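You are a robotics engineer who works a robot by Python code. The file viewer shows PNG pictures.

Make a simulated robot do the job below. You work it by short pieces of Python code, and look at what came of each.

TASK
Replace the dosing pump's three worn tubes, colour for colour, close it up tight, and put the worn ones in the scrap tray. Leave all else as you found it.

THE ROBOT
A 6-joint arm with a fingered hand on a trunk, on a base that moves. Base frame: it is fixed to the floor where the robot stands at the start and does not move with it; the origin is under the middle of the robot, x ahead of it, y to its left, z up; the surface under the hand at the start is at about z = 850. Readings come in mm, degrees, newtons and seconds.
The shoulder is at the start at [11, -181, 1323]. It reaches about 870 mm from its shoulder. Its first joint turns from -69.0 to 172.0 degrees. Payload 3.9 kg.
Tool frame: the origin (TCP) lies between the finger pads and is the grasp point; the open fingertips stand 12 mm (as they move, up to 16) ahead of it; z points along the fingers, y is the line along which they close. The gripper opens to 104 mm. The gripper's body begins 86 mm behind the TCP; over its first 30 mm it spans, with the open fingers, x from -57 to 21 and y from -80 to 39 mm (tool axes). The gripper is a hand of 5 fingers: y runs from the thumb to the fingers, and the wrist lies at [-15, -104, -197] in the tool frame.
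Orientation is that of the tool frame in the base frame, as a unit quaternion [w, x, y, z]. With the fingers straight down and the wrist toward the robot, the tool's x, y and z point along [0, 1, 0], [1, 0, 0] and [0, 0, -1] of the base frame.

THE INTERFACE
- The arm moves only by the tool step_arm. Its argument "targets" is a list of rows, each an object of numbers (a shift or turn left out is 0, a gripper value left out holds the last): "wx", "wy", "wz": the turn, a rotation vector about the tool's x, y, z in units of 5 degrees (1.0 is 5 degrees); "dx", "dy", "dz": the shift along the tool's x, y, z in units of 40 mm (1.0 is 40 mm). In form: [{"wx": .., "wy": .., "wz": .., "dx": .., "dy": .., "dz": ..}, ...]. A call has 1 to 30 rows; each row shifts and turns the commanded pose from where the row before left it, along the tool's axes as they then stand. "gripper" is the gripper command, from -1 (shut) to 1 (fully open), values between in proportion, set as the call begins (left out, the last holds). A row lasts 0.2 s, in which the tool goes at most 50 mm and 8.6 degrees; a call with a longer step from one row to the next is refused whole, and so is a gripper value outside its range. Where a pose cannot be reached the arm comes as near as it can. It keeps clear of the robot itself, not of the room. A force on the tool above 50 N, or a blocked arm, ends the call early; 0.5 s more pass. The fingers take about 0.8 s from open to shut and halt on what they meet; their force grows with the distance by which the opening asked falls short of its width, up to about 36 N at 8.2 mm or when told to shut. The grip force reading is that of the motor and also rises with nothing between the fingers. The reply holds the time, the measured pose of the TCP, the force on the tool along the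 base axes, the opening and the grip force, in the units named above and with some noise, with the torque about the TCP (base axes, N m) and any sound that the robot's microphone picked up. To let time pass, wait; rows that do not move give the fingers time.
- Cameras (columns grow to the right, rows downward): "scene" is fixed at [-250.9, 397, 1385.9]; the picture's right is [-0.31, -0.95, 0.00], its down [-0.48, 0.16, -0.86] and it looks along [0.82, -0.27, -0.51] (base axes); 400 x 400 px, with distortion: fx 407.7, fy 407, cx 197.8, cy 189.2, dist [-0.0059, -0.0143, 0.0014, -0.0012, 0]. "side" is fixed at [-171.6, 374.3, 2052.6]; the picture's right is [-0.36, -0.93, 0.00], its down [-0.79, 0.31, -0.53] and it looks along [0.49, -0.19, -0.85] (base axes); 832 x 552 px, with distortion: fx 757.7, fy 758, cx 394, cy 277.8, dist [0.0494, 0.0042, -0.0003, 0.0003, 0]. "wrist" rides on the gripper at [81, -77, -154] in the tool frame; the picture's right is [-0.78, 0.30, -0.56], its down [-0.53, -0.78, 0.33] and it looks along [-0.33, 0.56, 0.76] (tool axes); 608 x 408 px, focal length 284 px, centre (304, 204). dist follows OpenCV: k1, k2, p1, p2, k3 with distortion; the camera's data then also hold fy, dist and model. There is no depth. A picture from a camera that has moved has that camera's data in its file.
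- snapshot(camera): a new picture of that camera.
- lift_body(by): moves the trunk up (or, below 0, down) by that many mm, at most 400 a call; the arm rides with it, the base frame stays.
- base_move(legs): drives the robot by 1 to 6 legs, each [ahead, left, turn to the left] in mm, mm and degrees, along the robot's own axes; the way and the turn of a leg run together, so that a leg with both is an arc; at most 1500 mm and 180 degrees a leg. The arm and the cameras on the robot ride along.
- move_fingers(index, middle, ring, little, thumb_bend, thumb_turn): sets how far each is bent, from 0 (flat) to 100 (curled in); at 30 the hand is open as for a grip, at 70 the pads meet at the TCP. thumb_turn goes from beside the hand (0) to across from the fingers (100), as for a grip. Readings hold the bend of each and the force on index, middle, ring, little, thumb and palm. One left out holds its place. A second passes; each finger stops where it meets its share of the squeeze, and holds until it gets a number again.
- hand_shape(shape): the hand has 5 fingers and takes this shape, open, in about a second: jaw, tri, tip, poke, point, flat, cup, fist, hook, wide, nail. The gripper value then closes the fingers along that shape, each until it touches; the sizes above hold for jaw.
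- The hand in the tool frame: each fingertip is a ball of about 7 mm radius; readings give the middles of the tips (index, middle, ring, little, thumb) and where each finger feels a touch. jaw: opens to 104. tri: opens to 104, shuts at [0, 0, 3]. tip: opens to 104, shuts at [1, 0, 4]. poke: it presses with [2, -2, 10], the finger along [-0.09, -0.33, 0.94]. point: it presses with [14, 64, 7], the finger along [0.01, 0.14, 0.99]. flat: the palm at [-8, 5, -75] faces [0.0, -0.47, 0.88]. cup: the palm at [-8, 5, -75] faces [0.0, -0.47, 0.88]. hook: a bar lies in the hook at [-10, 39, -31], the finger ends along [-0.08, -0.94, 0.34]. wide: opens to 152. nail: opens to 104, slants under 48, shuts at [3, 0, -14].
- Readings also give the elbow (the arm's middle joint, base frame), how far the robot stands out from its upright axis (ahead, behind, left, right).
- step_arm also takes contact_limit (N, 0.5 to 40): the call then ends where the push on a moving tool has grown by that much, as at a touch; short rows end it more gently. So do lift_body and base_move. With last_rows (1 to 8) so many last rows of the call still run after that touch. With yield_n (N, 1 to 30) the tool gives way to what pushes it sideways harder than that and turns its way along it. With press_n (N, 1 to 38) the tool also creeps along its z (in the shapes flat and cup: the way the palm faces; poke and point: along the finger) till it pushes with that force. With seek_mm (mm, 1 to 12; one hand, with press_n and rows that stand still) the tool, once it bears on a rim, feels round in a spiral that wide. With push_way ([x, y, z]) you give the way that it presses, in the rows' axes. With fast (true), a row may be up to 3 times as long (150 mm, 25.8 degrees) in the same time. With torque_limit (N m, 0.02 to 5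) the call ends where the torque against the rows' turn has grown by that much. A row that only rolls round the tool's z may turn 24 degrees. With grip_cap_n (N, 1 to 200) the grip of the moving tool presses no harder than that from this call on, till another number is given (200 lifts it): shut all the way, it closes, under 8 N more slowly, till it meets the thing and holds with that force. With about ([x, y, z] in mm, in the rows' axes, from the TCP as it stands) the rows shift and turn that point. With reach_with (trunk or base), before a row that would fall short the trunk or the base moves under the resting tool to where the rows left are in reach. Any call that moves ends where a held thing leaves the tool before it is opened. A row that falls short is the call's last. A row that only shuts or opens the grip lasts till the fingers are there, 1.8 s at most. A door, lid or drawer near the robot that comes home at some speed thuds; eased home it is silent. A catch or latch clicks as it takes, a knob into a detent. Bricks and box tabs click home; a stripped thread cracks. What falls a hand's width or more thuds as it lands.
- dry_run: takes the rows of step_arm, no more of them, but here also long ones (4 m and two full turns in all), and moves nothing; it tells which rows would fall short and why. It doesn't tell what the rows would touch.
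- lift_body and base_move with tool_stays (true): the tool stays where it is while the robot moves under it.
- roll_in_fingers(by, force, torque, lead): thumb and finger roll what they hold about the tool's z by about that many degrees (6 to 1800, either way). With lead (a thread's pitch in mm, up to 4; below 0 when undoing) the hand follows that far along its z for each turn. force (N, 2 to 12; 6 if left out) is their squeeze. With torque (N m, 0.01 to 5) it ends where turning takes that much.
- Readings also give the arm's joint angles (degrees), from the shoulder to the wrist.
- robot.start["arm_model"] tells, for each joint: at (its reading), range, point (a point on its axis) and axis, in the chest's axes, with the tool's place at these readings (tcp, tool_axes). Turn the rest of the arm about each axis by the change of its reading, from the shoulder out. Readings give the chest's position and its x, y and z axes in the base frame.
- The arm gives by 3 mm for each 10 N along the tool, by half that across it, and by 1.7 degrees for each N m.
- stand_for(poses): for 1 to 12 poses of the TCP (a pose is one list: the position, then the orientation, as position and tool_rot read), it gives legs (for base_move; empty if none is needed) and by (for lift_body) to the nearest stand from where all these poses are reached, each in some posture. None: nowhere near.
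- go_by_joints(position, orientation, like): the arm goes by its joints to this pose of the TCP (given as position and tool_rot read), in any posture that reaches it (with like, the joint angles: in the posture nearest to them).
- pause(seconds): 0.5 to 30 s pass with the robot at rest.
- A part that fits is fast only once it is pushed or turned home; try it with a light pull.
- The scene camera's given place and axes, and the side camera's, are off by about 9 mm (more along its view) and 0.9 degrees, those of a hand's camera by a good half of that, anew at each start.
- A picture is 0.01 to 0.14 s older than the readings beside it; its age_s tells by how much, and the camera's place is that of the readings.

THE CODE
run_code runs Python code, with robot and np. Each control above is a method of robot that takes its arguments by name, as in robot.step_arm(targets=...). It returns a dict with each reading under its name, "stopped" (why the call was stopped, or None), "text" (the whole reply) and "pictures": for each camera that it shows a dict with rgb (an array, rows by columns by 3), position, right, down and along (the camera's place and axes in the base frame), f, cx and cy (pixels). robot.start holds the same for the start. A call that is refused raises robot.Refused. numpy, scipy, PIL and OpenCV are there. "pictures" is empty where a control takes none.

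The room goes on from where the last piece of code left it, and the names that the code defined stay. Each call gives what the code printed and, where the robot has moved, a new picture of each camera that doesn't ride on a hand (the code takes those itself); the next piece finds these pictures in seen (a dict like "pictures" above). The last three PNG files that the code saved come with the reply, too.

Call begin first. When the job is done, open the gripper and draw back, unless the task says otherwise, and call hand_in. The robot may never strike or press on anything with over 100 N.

Request:
begin()

```text
The code runs in /workdir/runs/start0.
time: 0.0
position: [478.9, -161.4, 1093.4]
tool_rot: [0.0, 0.707, 0.707, 0.0]
force: [0.0, 0.7, -0.1]
torque: [0.02, 0.03, 0.0]
gripper_width: 103.3
finger_force: 0.1
shape: jaw
bend: [30.0, 30.0, 30.0, 30.0, 30.0, 97.0]
finger forces: [0.0, 0.1, 0.0, 0.0, 0.1, 0.1]
fingertips: [[6.7, 58.3, 3.5], [-11.5, 59.7, 4.1], [-29.2, 58.9, -1.0], [-42.5, 57.1, -19.0], [0.3, -58.6, 2.1]]
joint angles: [29.4, 15.0, 0.0, 119.2, -164.3, 110.4, -172.3]
elbow: [193.5, -267.7, 1056.3]
trunk travel left (down, up): [-425.0, 32.0]
robot x, y, heading: [0.9, 1.1, -0.1]
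stands out: [555.0, 284.0, 284.0, 329.0]
chest position: [-28.6, -2.2, 1322.6]
chest axes: [[1.0, 0.0, -0.0044], [0.0, 1.0, 0.0023], [0.0044, -0.0023, 1.0]]
at 0 s; pictures: scene, side
```

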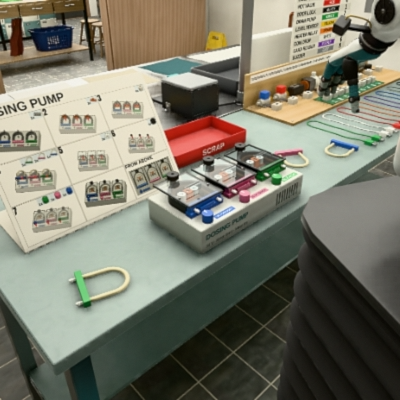

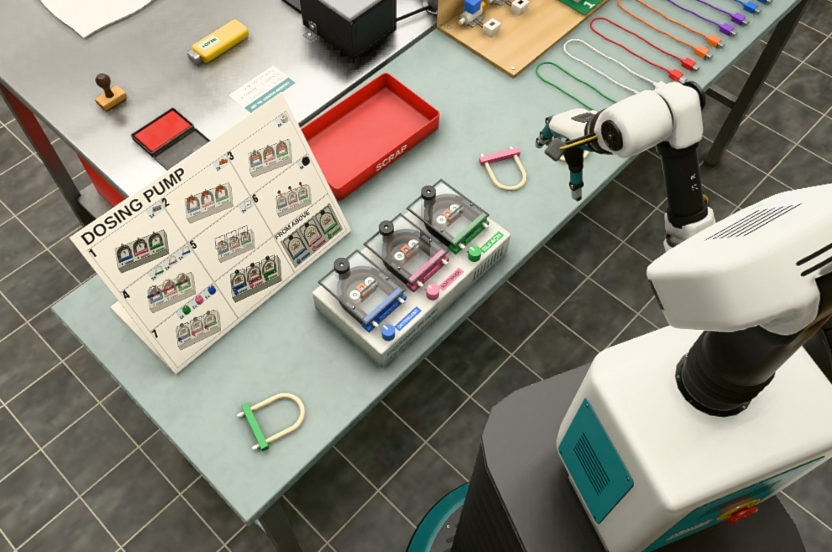

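```python
import numpy as np, cv2, json
from PIL import Image
print(robot.start.keys())
print(robot.start['arm_model'])
for k,v in robot.start['pictures'].items():
    print(k,{a:(b if a!='rgb' else b.shape) for a,b in v.items()})
r=robot.snapshot(camera='wrist')
print(r.keys())
for k,v in r['pictures'].items():
    print(k,{a:(b if a!='rgb' else b.shape) for a,b in v.items()})
Image.fromarray(r['pictures']['wrist']['rgb']).save('w.png')
s=robot.start['pictures']['side']['rgb']
Image.fromarray(s[80:390,60:370]).resize((1240,1240),Image.LANCZOS).save('a.png')
Image.fromarray(s[160:380,300:530]).resize((1150,1100),Image.LANCZOS).save('b.png')
```

```text
dict_keys(['stopped', 'text', 'time', 'position', 'tool_rot', 'force', 'torque', 'gripper_width', 'finger_force', 'shape', 'bend', 'finger forces', 'fingertips', 'joint angles', 'elbow', 'trunk travel left (down, up)', 'robot x, y, heading', 'stands out', 'chest position', 'chest axes', 'pictures', 'arm_model'])
{'at': [29.44, 14.96, 0.0, 119.16, -164.31, 110.38, -172.32], 'range': [[-66.0, 170.0], [-23.0, 147.0], [0.0, 0.0], [2.0, 144.0], [-164.0, 164.0], [-115.0, 115.0], [-172.0, 172.0]], 'point': [[38.8, -108.6, 1.3], [38.8, -178.3, 1.5], [86.0, -204.1, -82.0], [222.2, -264.3, -261.9], [298.5, -258.7, -195.3], [400.9, -171.2, -27.5], [434.2, -171.4, -71.3]], 'axis': [[0.0, -1.0, 0.0023], [-0.8705, -0.0011, -0.4923], [0.0, 0.0, 0.0], [-0.1271, -0.9656, 0.2269], [0.5284, 0.1277, 0.8393], [-0.1047, 0.9909, -0.0848], [0.6058, -0.004, -0.7956]], 'slides': [False, False, False, False, False, False, False], 'tcp': [506.4, -157.1, -224.3], 'tool_axes': [[0.0016, 1.0, -0.0038], [1.0, -0.0016, 0.005], [0.005, -0.0038, -1.0]]}
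scene {'position': array([-250.9,  397. , 1385.9]), 'right': array([-0.3086, -0.9512,  0.    ]), 'down': array([-0.4844,  0.1572, -0.8606]), 'along': array([ 0.8186, -0.2656, -0.5093]), 'f': 407.7, 'cx': 197.8, 'cy': 189.2, 'fy': 407.0, 'dist': array([-0.0059, -0.0143,  0.0014, -0.0012,  0.    ]), 'model': 'radial', 'age_s': 0.066, 'rgb': (400, 400, 3)}
wrist {'position': array([ 401.6,  -80.2, 1247.2]), 'right': array([ 0.2964, -0.7758,  0.557 ]), 'down': array([-0.7765, -0.5353, -0.3324]), 'along': array([ 0.556 , -0.3339, -0.7611]), 'f': 284.0, 'cx': 304.0, 'cy': 204.0, 'age_s': 0.047, 'rgb': (408, 608, 3)}
side {'position': array([-171.6,  374.3, 2052.6]), 'right': array([-0.3608, -0.9327,  0.    ]), 'down': array([-0.7932,  0.3068, -0.526 ]), 'along': array([ 0.4906, -0.1898, -0.8505]), 'f': 757.7, 'cx': 394.0, 'cy': 277.8, 'fy': 758.0, 'dist': array([ 0.0494,  0.0042, -0.0003,  0.0003,  0.    ]), 'model': 'radial', 'age_s': 0.088, 'rgb': (552, 832, 3)}
dict_keys(['stopped', 'text', 'taken', 'pictures'])
wrist {'position': array([ 401.6,  -80.2, 1247.2]), 'right': array([ 0.2964, -0.7758,  0.557 ]), 'down': array([-0.7765, -0.5353, -0.3324]), 'along': array([ 0.556 , -0.3339, -0.7611]), 'f': 284.0, 'cx': 304.0, 'cy': 204.0, 'age_s': 0.047, 'rgb': (408, 608, 3)}
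at 0 s; pictures: w.png, a.png, b.png
```

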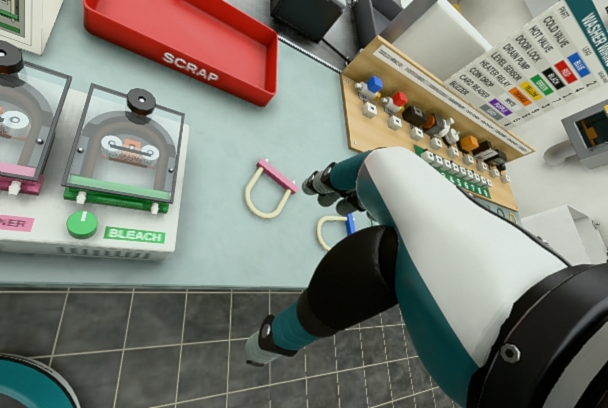

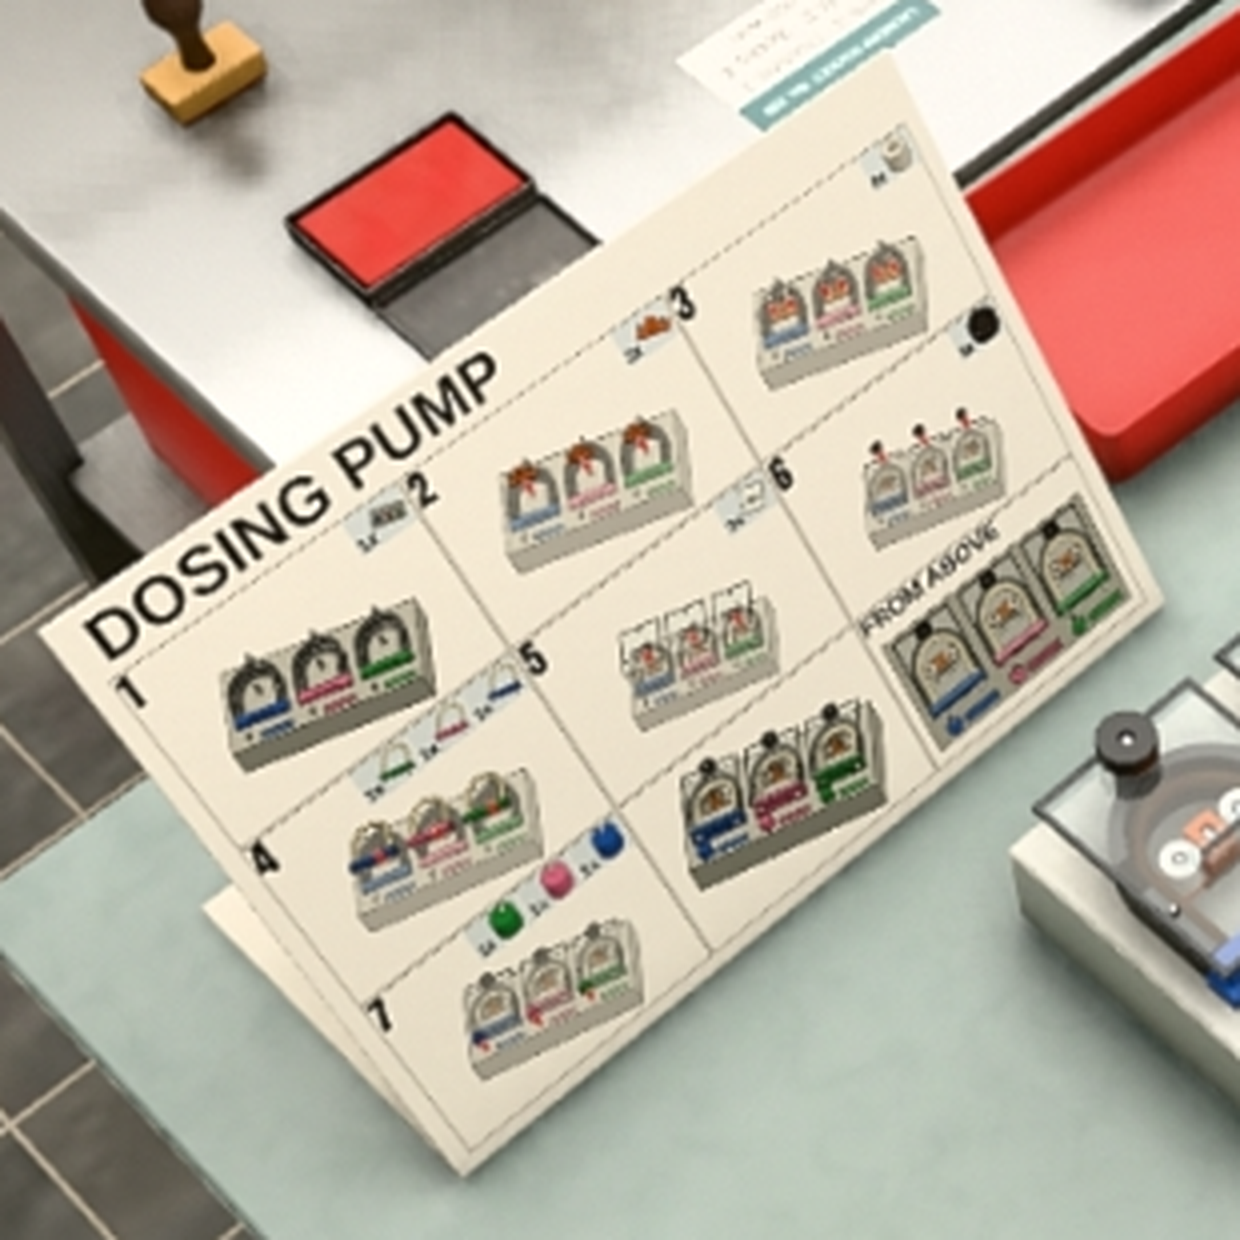

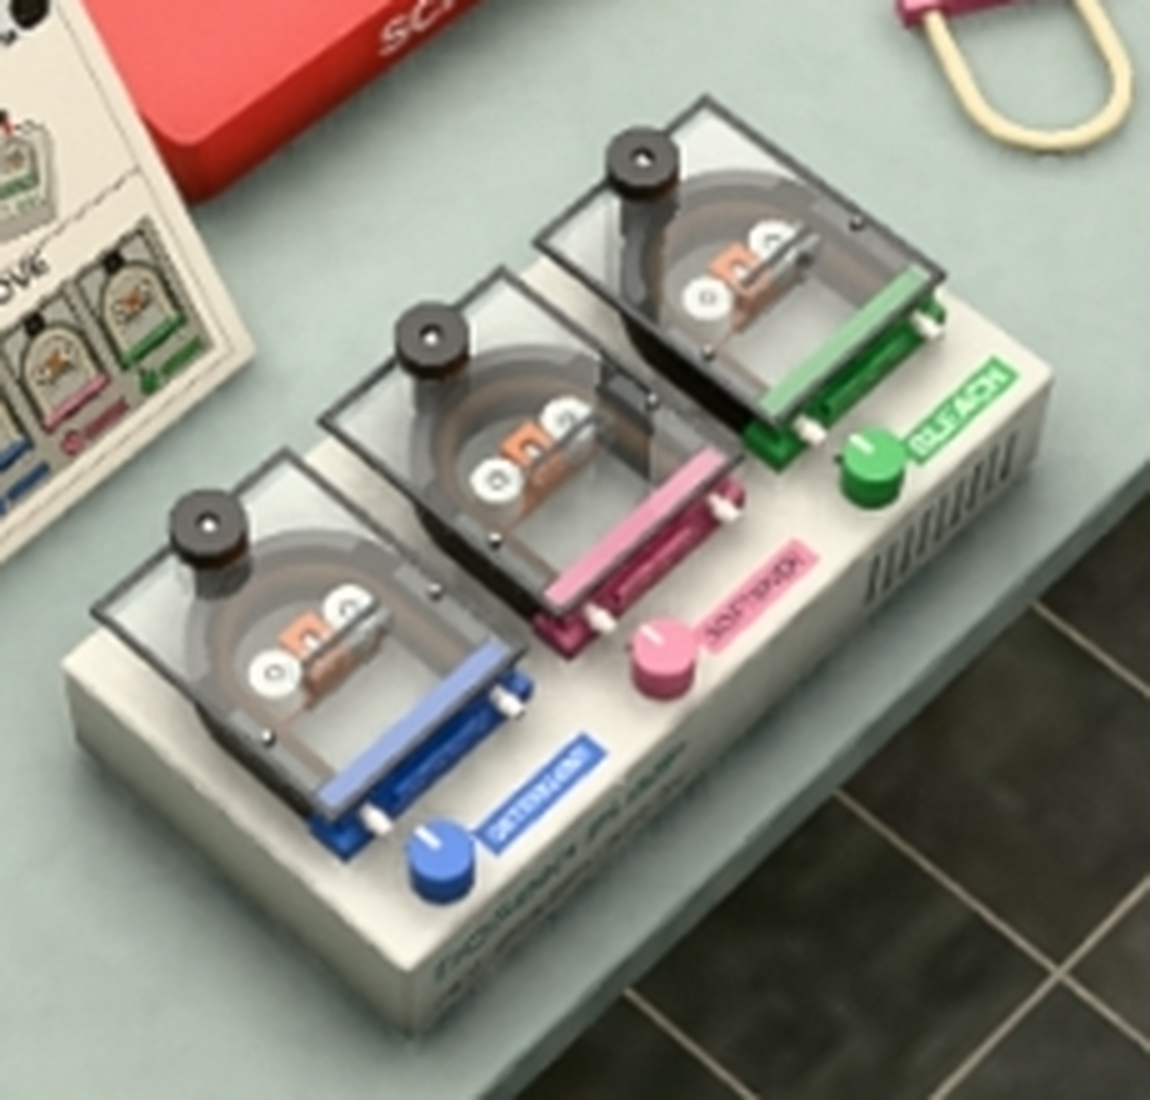

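```python
from scipy.spatial.transform import Rotation as Rot
from scipy.optimize import least_squares
np.set_printoptions(precision=1,suppress=True,linewidth=160)
def q2R(q): return Rot.from_quat([q[1],q[2],q[3],q[0]]).as_matrix()
def R2q(R):
    q=Rot.from_matrix(R).as_quat(); return [float(q[3]),float(q[0]),float(q[1]),float(q[2])]
def Kof(c): return np.array([[c['f'],0,c['cx']],[0,c.get('fy',c['f']),c['cy']],[0,0,1.]])
def Rof(c): return np.array([c['right'],c['down'],c['along']])
def ray(c,u,v):
    p=cv2.undistortPoints(np.array([[[u,v]]],float),Kof(c),np.array(c.get('dist',np.zeros(5)),float))[0,0]
    d=Rof(c).T@np.array([p[0],p[1],1]); return np.array(c['position'],float),d/np.linalg.norm(d)
def onz(c,u,v,z):
    o,d=ray(c,u,v); return o+d*(z-o[2])/d[2]
def proj(c,P):
    P=np.atleast_2d(np.array(P,float)); X=(P-c['position'])@Rof(c).T
    return cv2.projectPoints(X,np.zeros(3),np.zeros(3),Kof(c),np.array(c.get('dist',np.zeros(5)),float))[0][:,0]
def tri(obs):
    A=np.zeros((3,3));b=np.zeros(3);rs=[ray(*o) for o in obs]
    for o,d in rs:
        M=np.eye(3)-np.outer(d,d);A+=M;b+=M@o
    P=np.linalg.solve(A,b)
    return P,[round(float(np.linalg.norm(np.cross(P-o,d))),1) for o,d in rs]
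S0=robot.start['pictures']['side'];C0=robot.start['pictures']['scene'];W0=r['pictures']['wrist']
print('nut g',tri([(S0,428.4,191.7),(C0,240.5,146),(W0,141,100)]))
print('nut p',tri([(S0,386.2,227.4),(C0,208.5,159),(W0,7,55)]))
print('nut b',tri([(S0,341.5,264.6),(C0,173,175)]))
print('knob g',tri([(S0,474.5,252),(C0,276.5,176),(W0,82,224)]))
print('knob b',tri([(S0,388,331),(C0,207.5,213)]))
for n,(u,v) in dict(green=(254,427),pink=(499,155),tray1=(388,73),tray2=(439,113),tray3=(338,195),tblc=(247,523),board1=(177,373),board2=(351,231),pumpc=(382,367)).items(): print(n,onz(S0,u,v,850))
print(onz(W0,277,177,860),onz(W0,350,225,860))
```

```text
nut g (array([601.6,   9. , 963.2]), [3.7, 2.3, 2.4])
nut p (array([562.3, 106.2, 958.6]), [1.0, 0.8, 0.7])
nut b (array([520.3, 204.1, 953.2]), [0.4, 0.4])
knob g (array([468. , -23.5, 941.1]), [1.6, 1.7, 2.5])
knob b (array([379.8, 171.9, 935. ]), [0.3, 0.3])
green [334.6 427.5 850. ]
pink [ 722.2 -204.3  850. ]
tray1 [1027.6  -75.2  850. ]
tray2 [ 875.5 -134.5  850. ]
tray3 [744.  140.2 850. ]
tblc [188.4 478.8 850. ]
board1 [477.1 524.6 850. ]
board2 [651.7 145.2 850. ]
pumpc [359.6 191.1 850. ]
[ 699.3 -183.7  860. ] [ 705.9 -358.1  860. ]
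at 0 s; pictures: none, as the robot has not moved
```

```python
AM=robot.start['arm_model']
AT=np.array(AM['at']);RNG=np.array(AM['range']);PT=np.array(AM['point']);AX=np.array(AM['axis'])
TCP0=np.array(AM['tcp']);TA0=np.array(AM['tool_axes']).T
ST=robot.start
def fk_ch(q):
    R=np.eye(3);t=np.zeros(3);pts=[]
    for i in range(7):
        pts.append(R@PT[i]+t)
        if i==2: continue
        Ri=Rot.from_rotvec(AX[i]/np.linalg.norm(AX[i])*np.radians(q[i]-AT[i])).as_matrix()
        t=t+R@(PT[i]-Ri@PT[i]);R=R@Ri
    return R@TCP0+t,R@TA0,np.array(pts)
def chest(st=None):
    st=st or ST
    return np.array(st['chest position'],float),np.array(st['chest axes'],float).T
def fk(q,ch=None):
    cp,cR=ch or chest()
    p,R,pts=fk_ch(q);return cp+cR@p,cR@R,pts@cR.T+cp
IDX=[0,1,3,4,5,6]
def ik(p,R,q0,ch=None):
    def f(x):
        q=np.zeros(7);q[IDX]=x
        pp,RR,_=fk(q,ch)
        return np.r_[pp-p,Rot.from_matrix(RR@R.T).as_rotvec()*300]
    lo=RNG[IDX,0];hi=RNG[IDX,1]
    s=least_squares(f,np.clip(np.array(q0,float)[IDX],lo+.01,hi-.01),bounds=(lo,hi),max_nfev=60)
    q=np.zeros(7);q[IDX]=s.x
    return q,float(np.linalg.norm(s.fun))
def ikall(p,R,ch=None,n=25):
    rng=np.random.default_rng(0);out=[]
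    for k in range(n):
        q0=RNG[:,0]+rng.random(7)*(RNG[:,1]-RNG[:,0])
        q,e=ik(p,R,q0,ch)
        if e<1 and not any(np.abs(q-o).max()<2 for o in out): out.append(q)
    return out
print(fk(ST['joint angles']))
p0=np.array(ST['position']);R0=q2R(ST['tool_rot'])
for q in ikall(p0,R0): print(q)
def Rdown(yaw,tilt=0,roll=0):
    # tool y heading 'yaw' ; tilt: about tool x (positive: fingers lean toward +y), roll about tool y
    R=Rot.from_euler('z',yaw,degrees=True).as_matrix()@np.array([[0,1,0],[1,0,0],[0,0,-1.]])
    return R@Rot.from_euler('x',-tilt,degrees=True).as_matrix()@Rot.from_euler('y',roll,degrees=True).as_matrix()
for yaw in [-67,-22,0,22.5,67,112]:
  for P in [(520,204,960),(601,9,960)]:
    print(yaw,P,ikall(np.array(P,float),Rdown(yaw),n=12))
```

```text
(array([ 476.5, -159. , 1095.5]), array([[ 0.,  1.,  0.],
       [ 1., -0., -0.],
       [-0.,  0., -1.]]), array([[  10.2, -110.8, 1323.5],
       [  10.2, -180.5, 1323.5],
       [  57. , -206.2, 1239.7],
       [ 192.2, -266.1, 1059. ],
       [ 268.8, -260.6, 1125.3],
       [ 372. , -173.4, 1292.8],
       [ 405.1, -173.6, 1248.8]]))
[  29.3   15.7    0.   118.5 -163.4  109.5 -172. ]
[  29.3  -17.7    0.   118.1  -18.5 -108.8   -8.7]
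-67 (520, 204, 960) []
-67 (601, 9, 960) []
-22 (520, 204, 960) []
-22 (601, 9, 960) []
0 (520, 204, 960) []
0 (601, 9, 960) []
22.5 (520, 204, 960) []
22.5 (601, 9, 960) []
67 (520, 204, 960) []
67 (601, 9, 960) [array([  48.1,   -3.7,    0. ,   47.4, -149. ,   79.5,  114. ]), array([ 46.9, -15.7,   0. ,  59.5,  19.8, -86.3, -55. ])]
112 (520, 204, 960) []
112 (601, 9, 960) []
at 0 s; pictures: none, as the robot has not moved
```

```python
import time
t0=time.time()
ch=(np.array([-28.6,0,1323.]),np.eye(3))
qA=np.array([40,10,0,80,-150,95,-150.]);qB=np.array([40,0,0,80,-10,-95,-10.])
def reach(p,R,ch,seeds=None):
    best=None
    for q0 in seeds or [qB,np.array([40,10,0,70,30,-90,-70.]),np.array([40,10,0,70,-40,-90,70.])]:
        q,e=ik(p,R,q0,ch)
        if e<1:
            m=np.min(np.minimum(q-RNG[:,0],RNG[:,1]-q)[IDX]);return q,m
    return None,-1
for x in [450,560]:
  print('x',x)
  for y in [0,-100,-200,-300,-400,-500]:
    print(y,[ (yaw,int(reach(np.array([x,y,950.]),Rdown(yaw),ch)[1])) for yaw in [-90,-45,0,45,90,135,180]])
print(time.time()-t0)
```

```text
x 450
0 [(-90, -1), (-45, -1), (0, -1), (45, -1), (90, 0), (135, -1), (180, -1)]
-100 [(-90, -1), (-45, -1), (0, -1), (45, 10), (90, -1), (135, -1), (180, -1)]
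-200 [(-90, 2), (-45, 2), (0, 16), (45, 20), (90, 1), (135, -1), (180, -1)]
-300 [(-90, 7), (-45, 23), (0, 26), (45, 32), (90, 4), (135, -1), (180, -1)]
-400 [(-90, 8), (-45, 26), (0, 33), (45, 39), (90, 4), (135, -1), (180, -1)]
-500 [(-90, 14), (-45, 36), (0, 47), (45, 35), (90, -1), (135, -1), (180, -1)]
x 560
0 [(-90, -1), (-45, -1), (0, -1), (45, 1), (90, 9), (135, -1), (180, -1)]
-100 [(-90, -1), (-45, -1), (0, 3), (45, 15), (90, 10), (135, -1), (180, -1)]
-200 [(-90, 8), (-45, 9), (0, 18), (45, 25), (90, 8), (135, -1), (180, -1)]
-300 [(-90, 16), (-45, 23), (0, 35), (45, 27), (90, 10), (135, -1), (180, -1)]
-400 [(-90, 21), (-45, 35), (0, 41), (45, 30), (90, -1), (135, -1), (180, -1)]
-500 [(-90, 30), (-45, 42), (0, 47), (45, -1), (90, -1), (135, -1), (180, -1)]
2.9565069675445557
at 0 s; pictures: none, as the robot has not moved
```

```python
def upd(r,show=True):
    global ST
    if 'position' in r: ST=r
    if show: brief(r)
    return r
TH=np.radians(22.5)
RP=np.array([[np.cos(TH),-np.sin(TH),0],[np.sin(TH),np.cos(TH),0],[0,0,1]])  # pump frame -> base
def B(p): return RP@np.array(p,float)
def U(p): return RP.T@np.array(p,float)
def brief(r=None):
    r=r or ST
    print('t',r['time'],'uvz',U(r['position']),'F',U(r['force']),'T',np.round(U(r['torque']),2).tolist(),'w',r['gripper_width'],'gf',r['finger_force'],'ff',r['finger forces'],'stop',r['stopped'])
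r=upd(robot.base_move(legs=[[0,0,22.5],[0,150,0]]))
print(r['text'])
PICS={}
def snap(name,cam='wrist',scale=2,save=True):
    c=robot.snapshot(camera=cam)['pictures'][cam];c=dict(c);c['tcp']=np.array(ST['position']);c['R']=q2R(ST['tool_rot']);PICS[name]=c
    if save:
        im=Image.fromarray(c['rgb']);im.resize((im.width*scale,im.height*scale),Image.LANCZOS).save(name+'.png')
    return c
snap('w1');
```

```text
t 3.3 uvz [ 478.4  -12.1 1094.7] F [-0.5  0.6 -0.9] T [0.01, 0.01, 0.0] w 103.3 gf 0.1 ff [0.0, 0.1, 0.1, 0.0, 0.0, 0.0] stop None
time: 3.3
position: [446.6, 171.9, 1094.7]
tool_rot: [-0.001, 0.558, 0.83, -0.001]
force: [-0.7, 0.4, -0.9]
torque: [0.01, 0.01, 0.0]
gripper_width: 103.3
finger_force: 0.1
shape: jaw
bend: [30.0, 30.0, 30.0, 30.0, 30.0, 97.0]
finger forces: [0.0, 0.1, 0.1, 0.0, 0.0, 0.0]
fingertips: [[6.7, 58.3, 3.5], [-11.5, 59.7, 4.1], [-29.2, 58.9, -1.0], [-42.5, 57.1, -19.0], [0.3, -58.6, 2.1]]
joint angles: [29.4, 15.1, 0.0, 119.1, -164.1, 110.3, -172.2]
elbow: [224.2, -34.7, 1059.3]
trunk travel left (down, up): [-425.0, 32.0]
robot x, y, heading: [-56.1, 141.9, 22.4]
stands out: [555.0, 307.0, 292.0, 330.0]
chest position: [-83.4, 127.1, 1322.5]
chest axes: [[0.925, 0.38, -0.0044], [-0.38, 0.925, 0.0022], [0.0049, -0.0004, 1.0]]
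at 3 s; pictures: scene, side, w1.png
```

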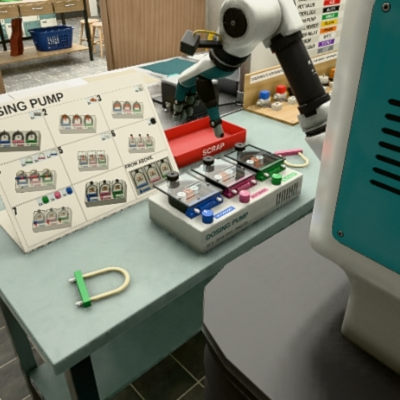

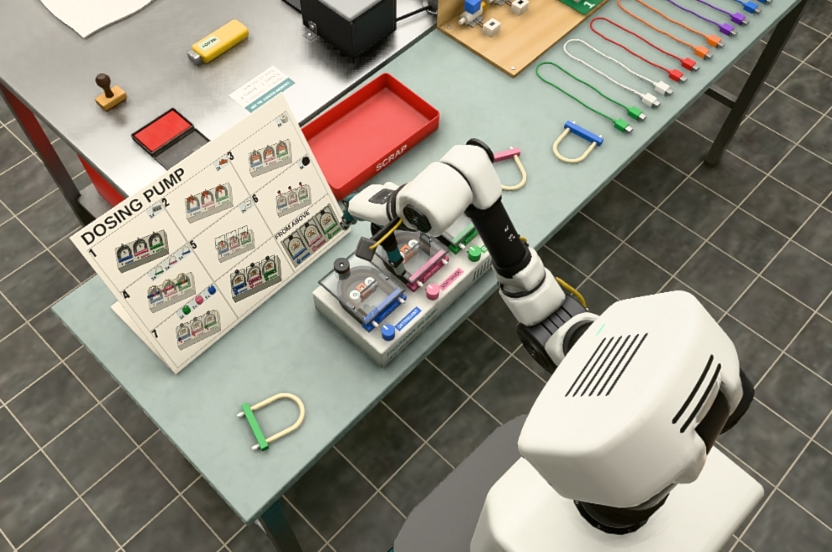

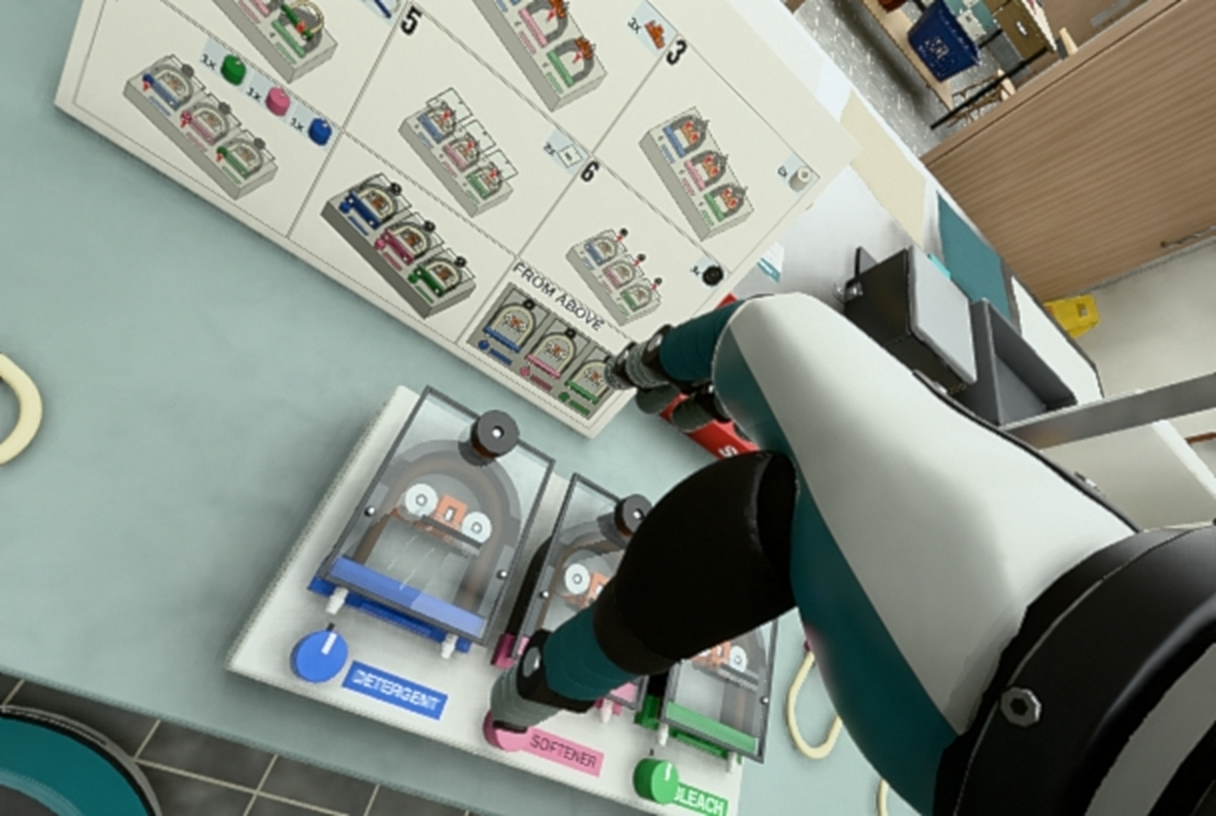

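```python
def pose(): return np.array(ST['position'],float),q2R(ST['tool_rot'])
def RU(yaw=0,tilt=0,roll=0): return RP@Rdown(yaw,tilt,roll)
def rows_between(p,R,p1,R1,step=30,astep=6):
    rv=Rot.from_matrix(R.T@R1).as_rotvec()
    n=max(1,int(np.ceil(np.linalg.norm(p1-p)/step)),int(np.ceil(np.degrees(np.linalg.norm(rv))/astep)))
    rows=[];Rk=R.copy();dR=Rot.from_rotvec(rv/n).as_matrix();w=np.degrees(rv/n)/5
    for k in range(n):
        d=Rk.T@(p1-p)/n/40
        rows.append(dict(dx=float(d[0]),dy=float(d[1]),dz=float(d[2]),wx=float(w[0]),wy=float(w[1]),wz=float(w[2])))
        Rk=Rk@dR
    return rows
def plan(wps,step=30,astep=6):
    p,R=pose();rows=[]
    for w in wps:
        p1=B(w[0]);R1=R if len(w)<2 or w[1] is None else w[1]
        rows+=rows_between(p,R,p1,R1,step,astep);p,R=p1,R1
    return rows
def go(uvz,R=None,step=30,astep=6,show=True,**kw):
    rows=plan([(uvz,R)],step,astep)
    while rows:
        r=upd(robot.step_arm(targets=rows[:30],**kw),False);rows=rows[30:]
        if r['stopped']: break
    if show: brief()
    return r
def here(): return U(ST['position'])
ch=chest()
for P in [(420,-250,1100),(480,-20,1050),(560,-11,955),(560,-117,955),(560,-222,955),(450,-11,930),(450,-222,930),(800,-300,950)]:
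    print(P,ikall(B(P),RU(0),ch,n=14))
print(robot.dry_run(targets=plan([((420,-250,1120),RU(-15))]))['text'])
```

```text
(420, -250, 1100) []
(480, -20, 1050) [array([  23.4,  -14.9,    0. ,  117.1,  -14.7, -102.4,   -7. ])]
(560, -11, 955) [array([ 24.9, -11. ,   0. ,  92.5, -10.8, -80.1,  -0.6])]
(560, -117, 955) [array([ 24.7,   6.7,   0. ,  93.4,   6.7, -80.8,   0.2])]
(560, -222, 955) [array([  26.5,   37.1,    0. ,   74. , -139.7,   66.8,  169.4]), array([ 25.5,  22.8,   0. ,  87.5,  23.1, -76. ,  -1.2])]
(450, -11, 930) [array([  6.2, -16.1,   0. , 113.9, -13.8, -82.1,  -6.7])]
(450, -222, 930) [array([  0.6,  35.4,   0. , 110.5,  29.6, -70.7,  12.3]), array([-62.1, 124.5,   0. ,  97.9, -30.9, -15.2, 154.8])]
(800, -300, 950) []
would fall short: row 9 (row 9: the arm can't take that pose from this posture; short by 4.0 mm and 0.0 degrees; the last pose is in reach with the trunk moved by -100.0 mm; with reach_with the robot looks for a place from which the rows are in reach)
fingertips at the last pose, as now bent (base frame): [[539.0, -55.0, 1117.0], [542.0, -72.0, 1116.0], [544.0, -89.0, 1120.0], [544.0, -104.0, 1139.0], [424.0, -77.0, 1118.0]]
at 3 s; pictures: scene, side
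```

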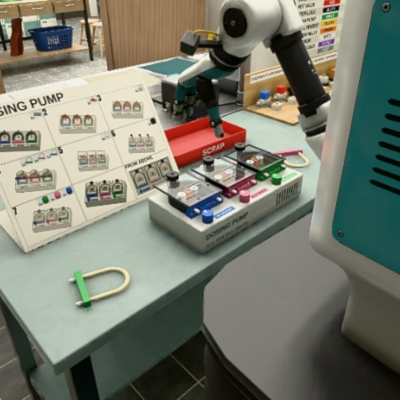

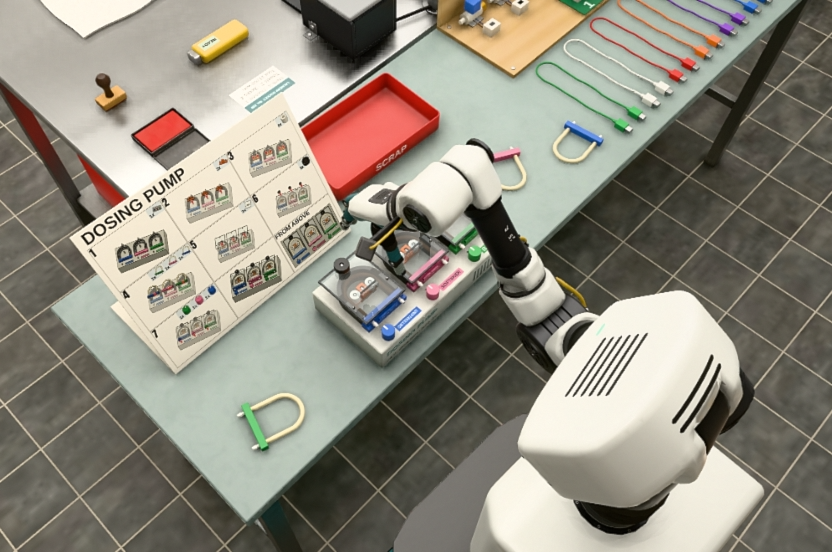

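```python
qn=np.array(ST['joint angles'])
for P,yaw in [((500,-280,1090),-20),((520,-280,1080),-20)]:
    print(robot.dry_run(targets=plan([(P,RU(yaw))]))['text'])
    qa,e=ik(B(P),RU(yaw),qn);qb,e2=ik(B(P),RU(0),qB);print(qa,e,qb,e2)
    for s in np.linspace(0,1,9):
        p,R,pts=fk(qa+(qb-qa)*s);print(U(p),U(pts[3]))
print(tri([(S0,283,95),(C0,141,66)])[0]@RP,tri([(S0,351,231),(C0,179,170)])[0]@RP)
```

```text
every row is in reach
fingertips at the last pose, as now bent (base frame): [[625.0, -58.0, 1087.0], [627.0, -74.0, 1086.0], [628.0, -91.0, 1090.0], [626.0, -107.0, 1109.0], [509.0, -69.0, 1088.0]]
[  26.3   56.6    0.    92.9 -135.6   83.1 -160. ] 3.8093966728169166e-13 [ 23.1  47.6   0.  105.9  45.9 -86.8  11.5] 3.3076249485199044e-13
[ 500. -280. 1090.] [ 116.2 -305.7 1173.1]
[ 549.1 -167.4 1177.8] [ 117.5 -302.1 1167.5]
[ 554.6 -117.7 1313.8] [ 118.7 -298.3 1161.9]
[ 540.3 -160.8 1435.4] [ 119.7 -294.5 1156.4]
[ 534.6 -268.2 1481.1] [ 120.7 -290.5 1150.9]
[ 546.9 -371.9 1429.1] [ 121.6 -286.5 1145.5]
[ 561.1 -411.2 1309.2] [ 122.4 -282.3 1140.1]
[ 550.7 -370.3 1179.4] [ 123.1 -278.1 1134.7]
[ 500. -280. 1090.] [ 123.7 -273.7 1129.5]
every row is in reach
fingertips at the last pose, as now bent (base frame): [[644.0, -50.0, 1077.0], [645.0, -67.0, 1076.0], [646.0, -84.0, 1080.0], [645.0, -99.0, 1099.0], [527.0, -61.0, 1078.0]]
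[  29.4   51.9    0.    88.8 -139.9   83.1 -163.4] 1.5648030964224937e-13 [ 27.3  41.8   0.  100.5  41.2 -88.    6.9] 9.090144070790587e-12
[ 520. -280. 1080.] [ 135.  -289.7 1159.6]
[ 574.5 -172.2 1171.9] [ 137.  -285.2 1154.1]
[ 581.5 -126.7 1310.6] [ 138.8 -280.5 1148.6]
[ 563.2 -173.5 1432.3] [ 140.6 -275.8 1143.3]
[ 550.5 -283.7 1475.1] [ 142.3 -270.9 1138. ]
[ 557.3 -388.2 1419.1] [ 143.9 -265.9 1132.7]
[ 570.9 -425.  1296.2] [ 145.4 -260.8 1127.6]
[ 564.5 -377.9 1166.4] [ 146.8 -255.5 1122.5]
[ 520. -280. 1080.] [ 148.1 -250.2 1117.5]
[ 780.2  -90.4 1138.1] [624.4 -83.3 914.5]
at 3 s; pictures: scene, side
```

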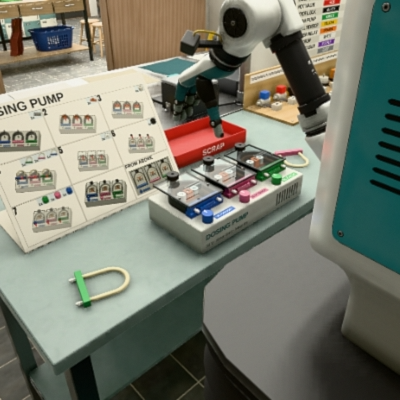

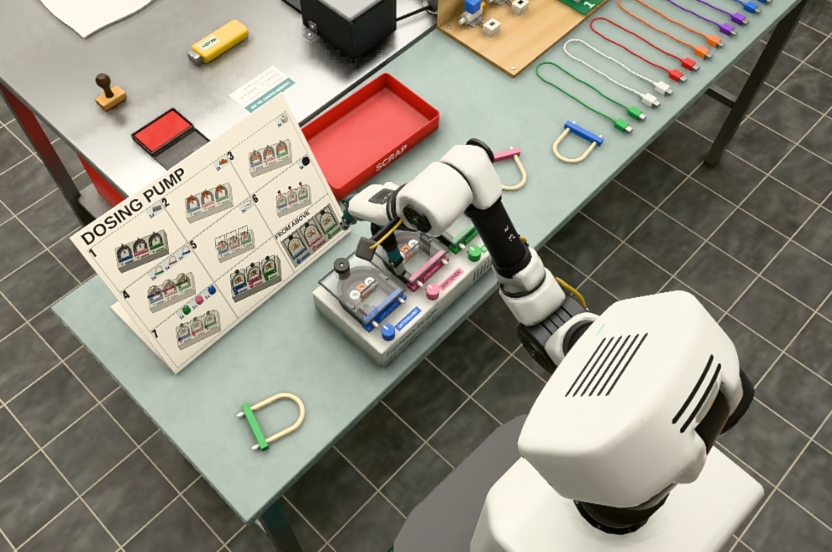

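```python
go((490,-290,1090),RU(-20))
print(ST['joint angles'])
P=(490,-290,1085)
qb,e2=ik(B(P),RU(0),qB);print(qb,e2)
try:
    r=upd(robot.go_by_joints(position=B(P).tolist(),orientation=R2q(RU(0)),like=qb.tolist()));print(r['text'])
except robot.Refused as e: print('refused',e)
snap('w2');
```

```text
t 6.5 uvz [ 489.9 -288.8 1091.1] F [ 0.3 -0.6  0.3] T [0.01, -0.01, -0.01] w 103.3 gf 0.1 ff [0.0, 0.0, 0.0, 0.1, 0.0, 0.0] stop None
[23.6, 60.5, 0.0, 94.8, -132.3, 81.4, -157.7]
[ 18.9  52.4   0.  107.7  49.4 -82.9  13.8] 6.736452323532024e-12
t 12.4 uvz [ 490.1 -290.  1085.3] F [-0.2 -0.1  0.7] T [0.02, -0.01, 0.0] w 103.5 gf 0.0 ff [0.0, 0.0, 0.1, 0.0, 0.0, 0.0] stop None
time: 12.4
position: [563.8, -80.4, 1085.3]
tool_rot: [-0.002, 0.555, 0.832, 0.001]
force: [-0.1, -0.2, 0.7]
torque: [0.02, 0.0, 0.0]
gripper_width: 103.5
finger_force: 0.0
shape: jaw
bend: [30.0, 30.0, 30.0, 30.0, 30.0, 97.0]
finger forces: [0.0, 0.0, 0.1, 0.0, 0.0, 0.0]
fingertips: [[6.7, 58.3, 3.5], [-11.5, 59.7, 4.1], [-29.2, 58.9, -1.0], [-42.5, 57.1, -19.0], [0.3, -58.6, 2.1]]
joint angles: [19.2, 52.3, 0.0, 107.9, 49.3, -83.4, 13.9]
elbow: [209.1, -230.7, 1142.0]
trunk travel left (down, up): [-425.0, 32.0]
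robot x, y, heading: [-56.0, 141.8, 22.4]
stands out: [567.0, 307.0, 292.0, 522.0]
chest position: [-80.8, 125.3, 1322.3]
chest axes: [[0.925, 0.38, -0.0041], [-0.38, 0.925, 0.0038], [0.0052, -0.002, 1.0]]
at 12 s; pictures: scene, side, w2.png
```

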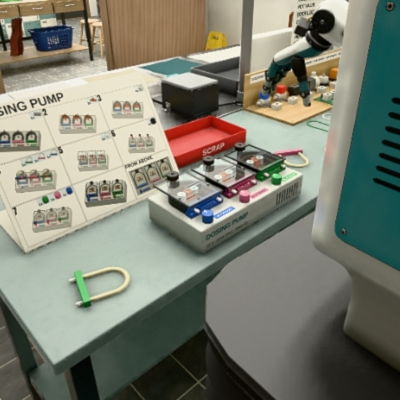

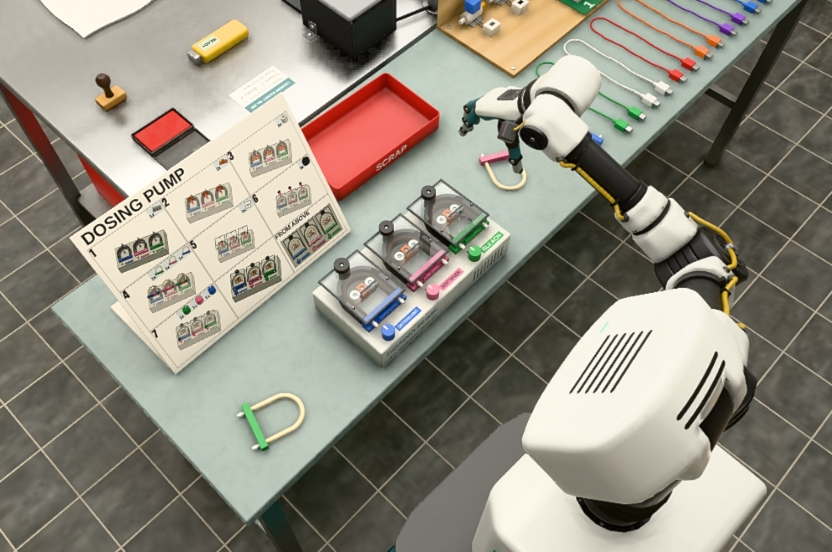

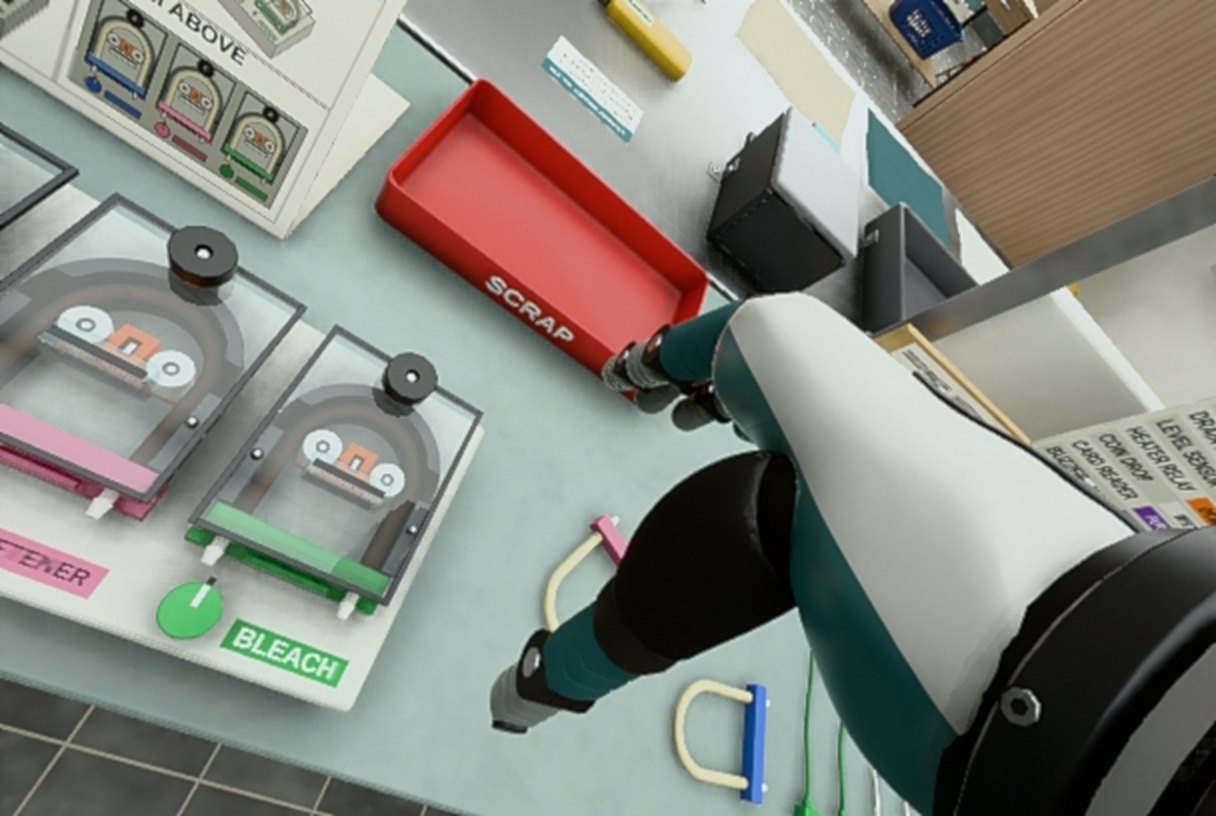

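```python
def view(name,P,R,**k):
    d=robot.dry_run(targets=plan([(P,R)],step=45,astep=8))['text']
    if not d.startswith('every'): print(name,d); return
    go(P,R,**k); upd(robot.pause(seconds=0.5),False); snap(name)
view('v1',(500,-260,1010),RU(0))
view('v2',(500,-160,1010),RU(0))
view('v3',(500,-55,1010),RU(0))
```

```text
t 13.5 uvz [ 499.5 -260.9 1010.2] F [-0.5  0.1  0.4] T [0.02, -0.01, -0.02] w 103.5 gf 0.1 ff [0.0, 0.0, 0.0, 0.1, 0.0, 0.0] stop None
t 15.3 uvz [ 499.9 -158.4 1009.4] F [-0.1  0.4  0.5] T [0.02, -0.01, -0.02] w 103.5 gf 0.0 ff [0.0, 0.1, 0.1, 0.0, 0.0, 0.0] stop None
t 17.1 uvz [ 501.3  -54.6 1009.9] F [-0.3  0.4  0.4] T [-0.02, 0.01, 0.04] w 103.5 gf 0.0 ff [0.0, 0.0, 0.1, 0.1, 0.0, 0.0] stop None
at 18 s; pictures: scene, side, v1.png, v2.png, v3.png
```

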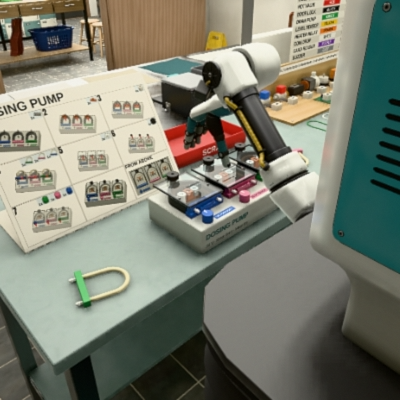

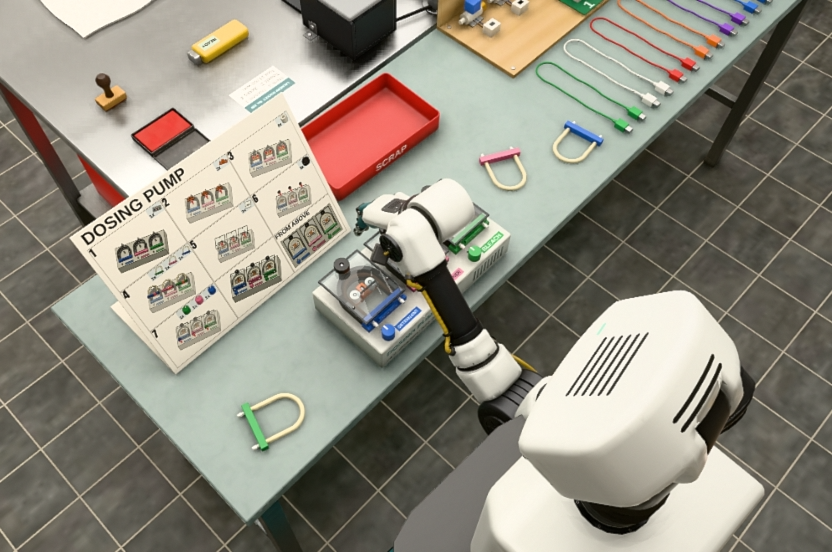

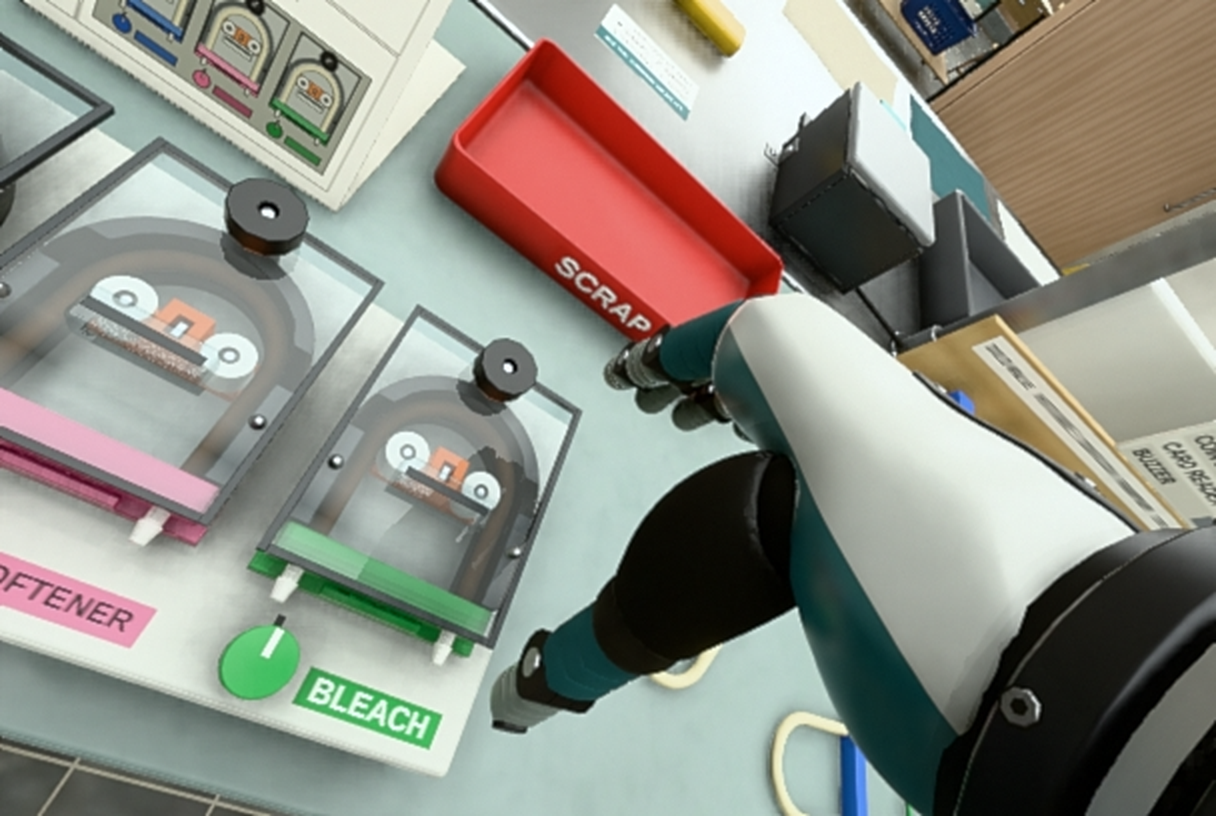

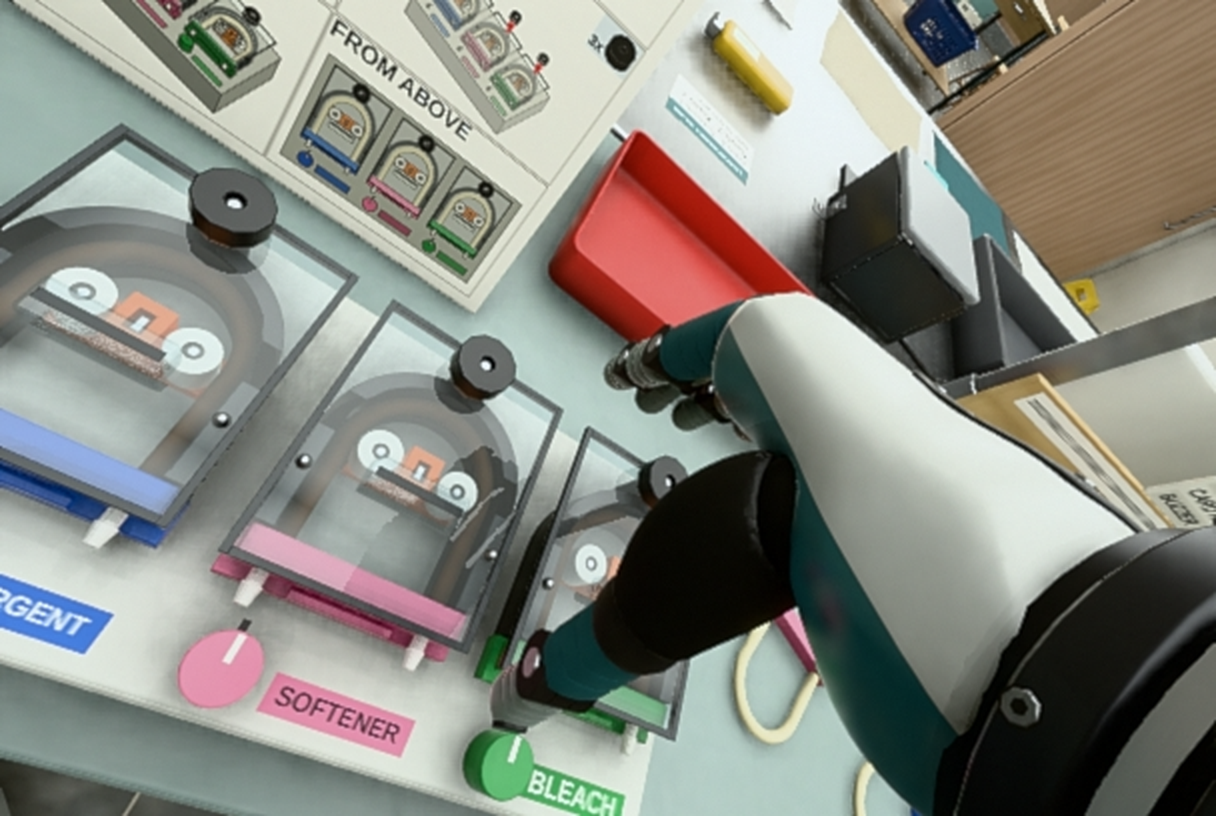

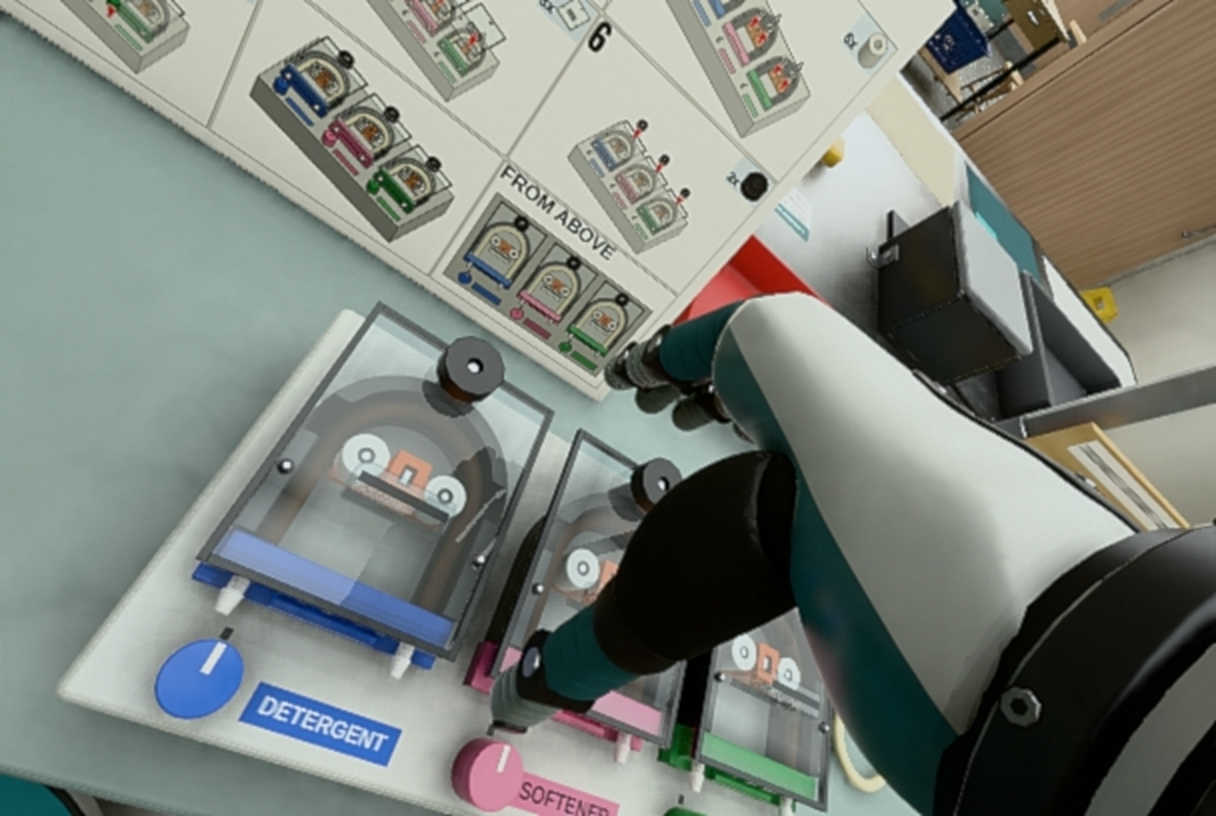

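```python
view('v4',(500,-130,1020),RU(40))
view('v5',(540,-215,1020),RU(65))
view('v6',(470,-200,1020),RU(-40))
```

```text
t 19.6 uvz [ 501.7 -130.2 1020.2] F [ 0.1  0.7 -0.1] T [0.04, -0.02, -0.02] w 103.5 gf 0.2 ff [0.0, 0.1, 0.0, 0.0, 0.0, 0.0] stop None
t 21.5 uvz [ 539.2 -216.3 1020.8] F [-0.8  0.4  0.6] T [0.02, 0.02, -0.02] w 103.5 gf 0.0 ff [0.0, 0.0, 0.1, 0.0, 0.0, 0.0] stop None
t 26.0 uvz [ 469.  -198.8 1020.3] F [ 0.1  0.4 -0.2] T [0.01, -0.01, 0.0] w 103.5 gf 0.1 ff [0.1, 0.1, 0.0, 0.0, 0.0, 0.0] stop None
at 27 s; pictures: scene, side, v4.png, v5.png, v6.png
```

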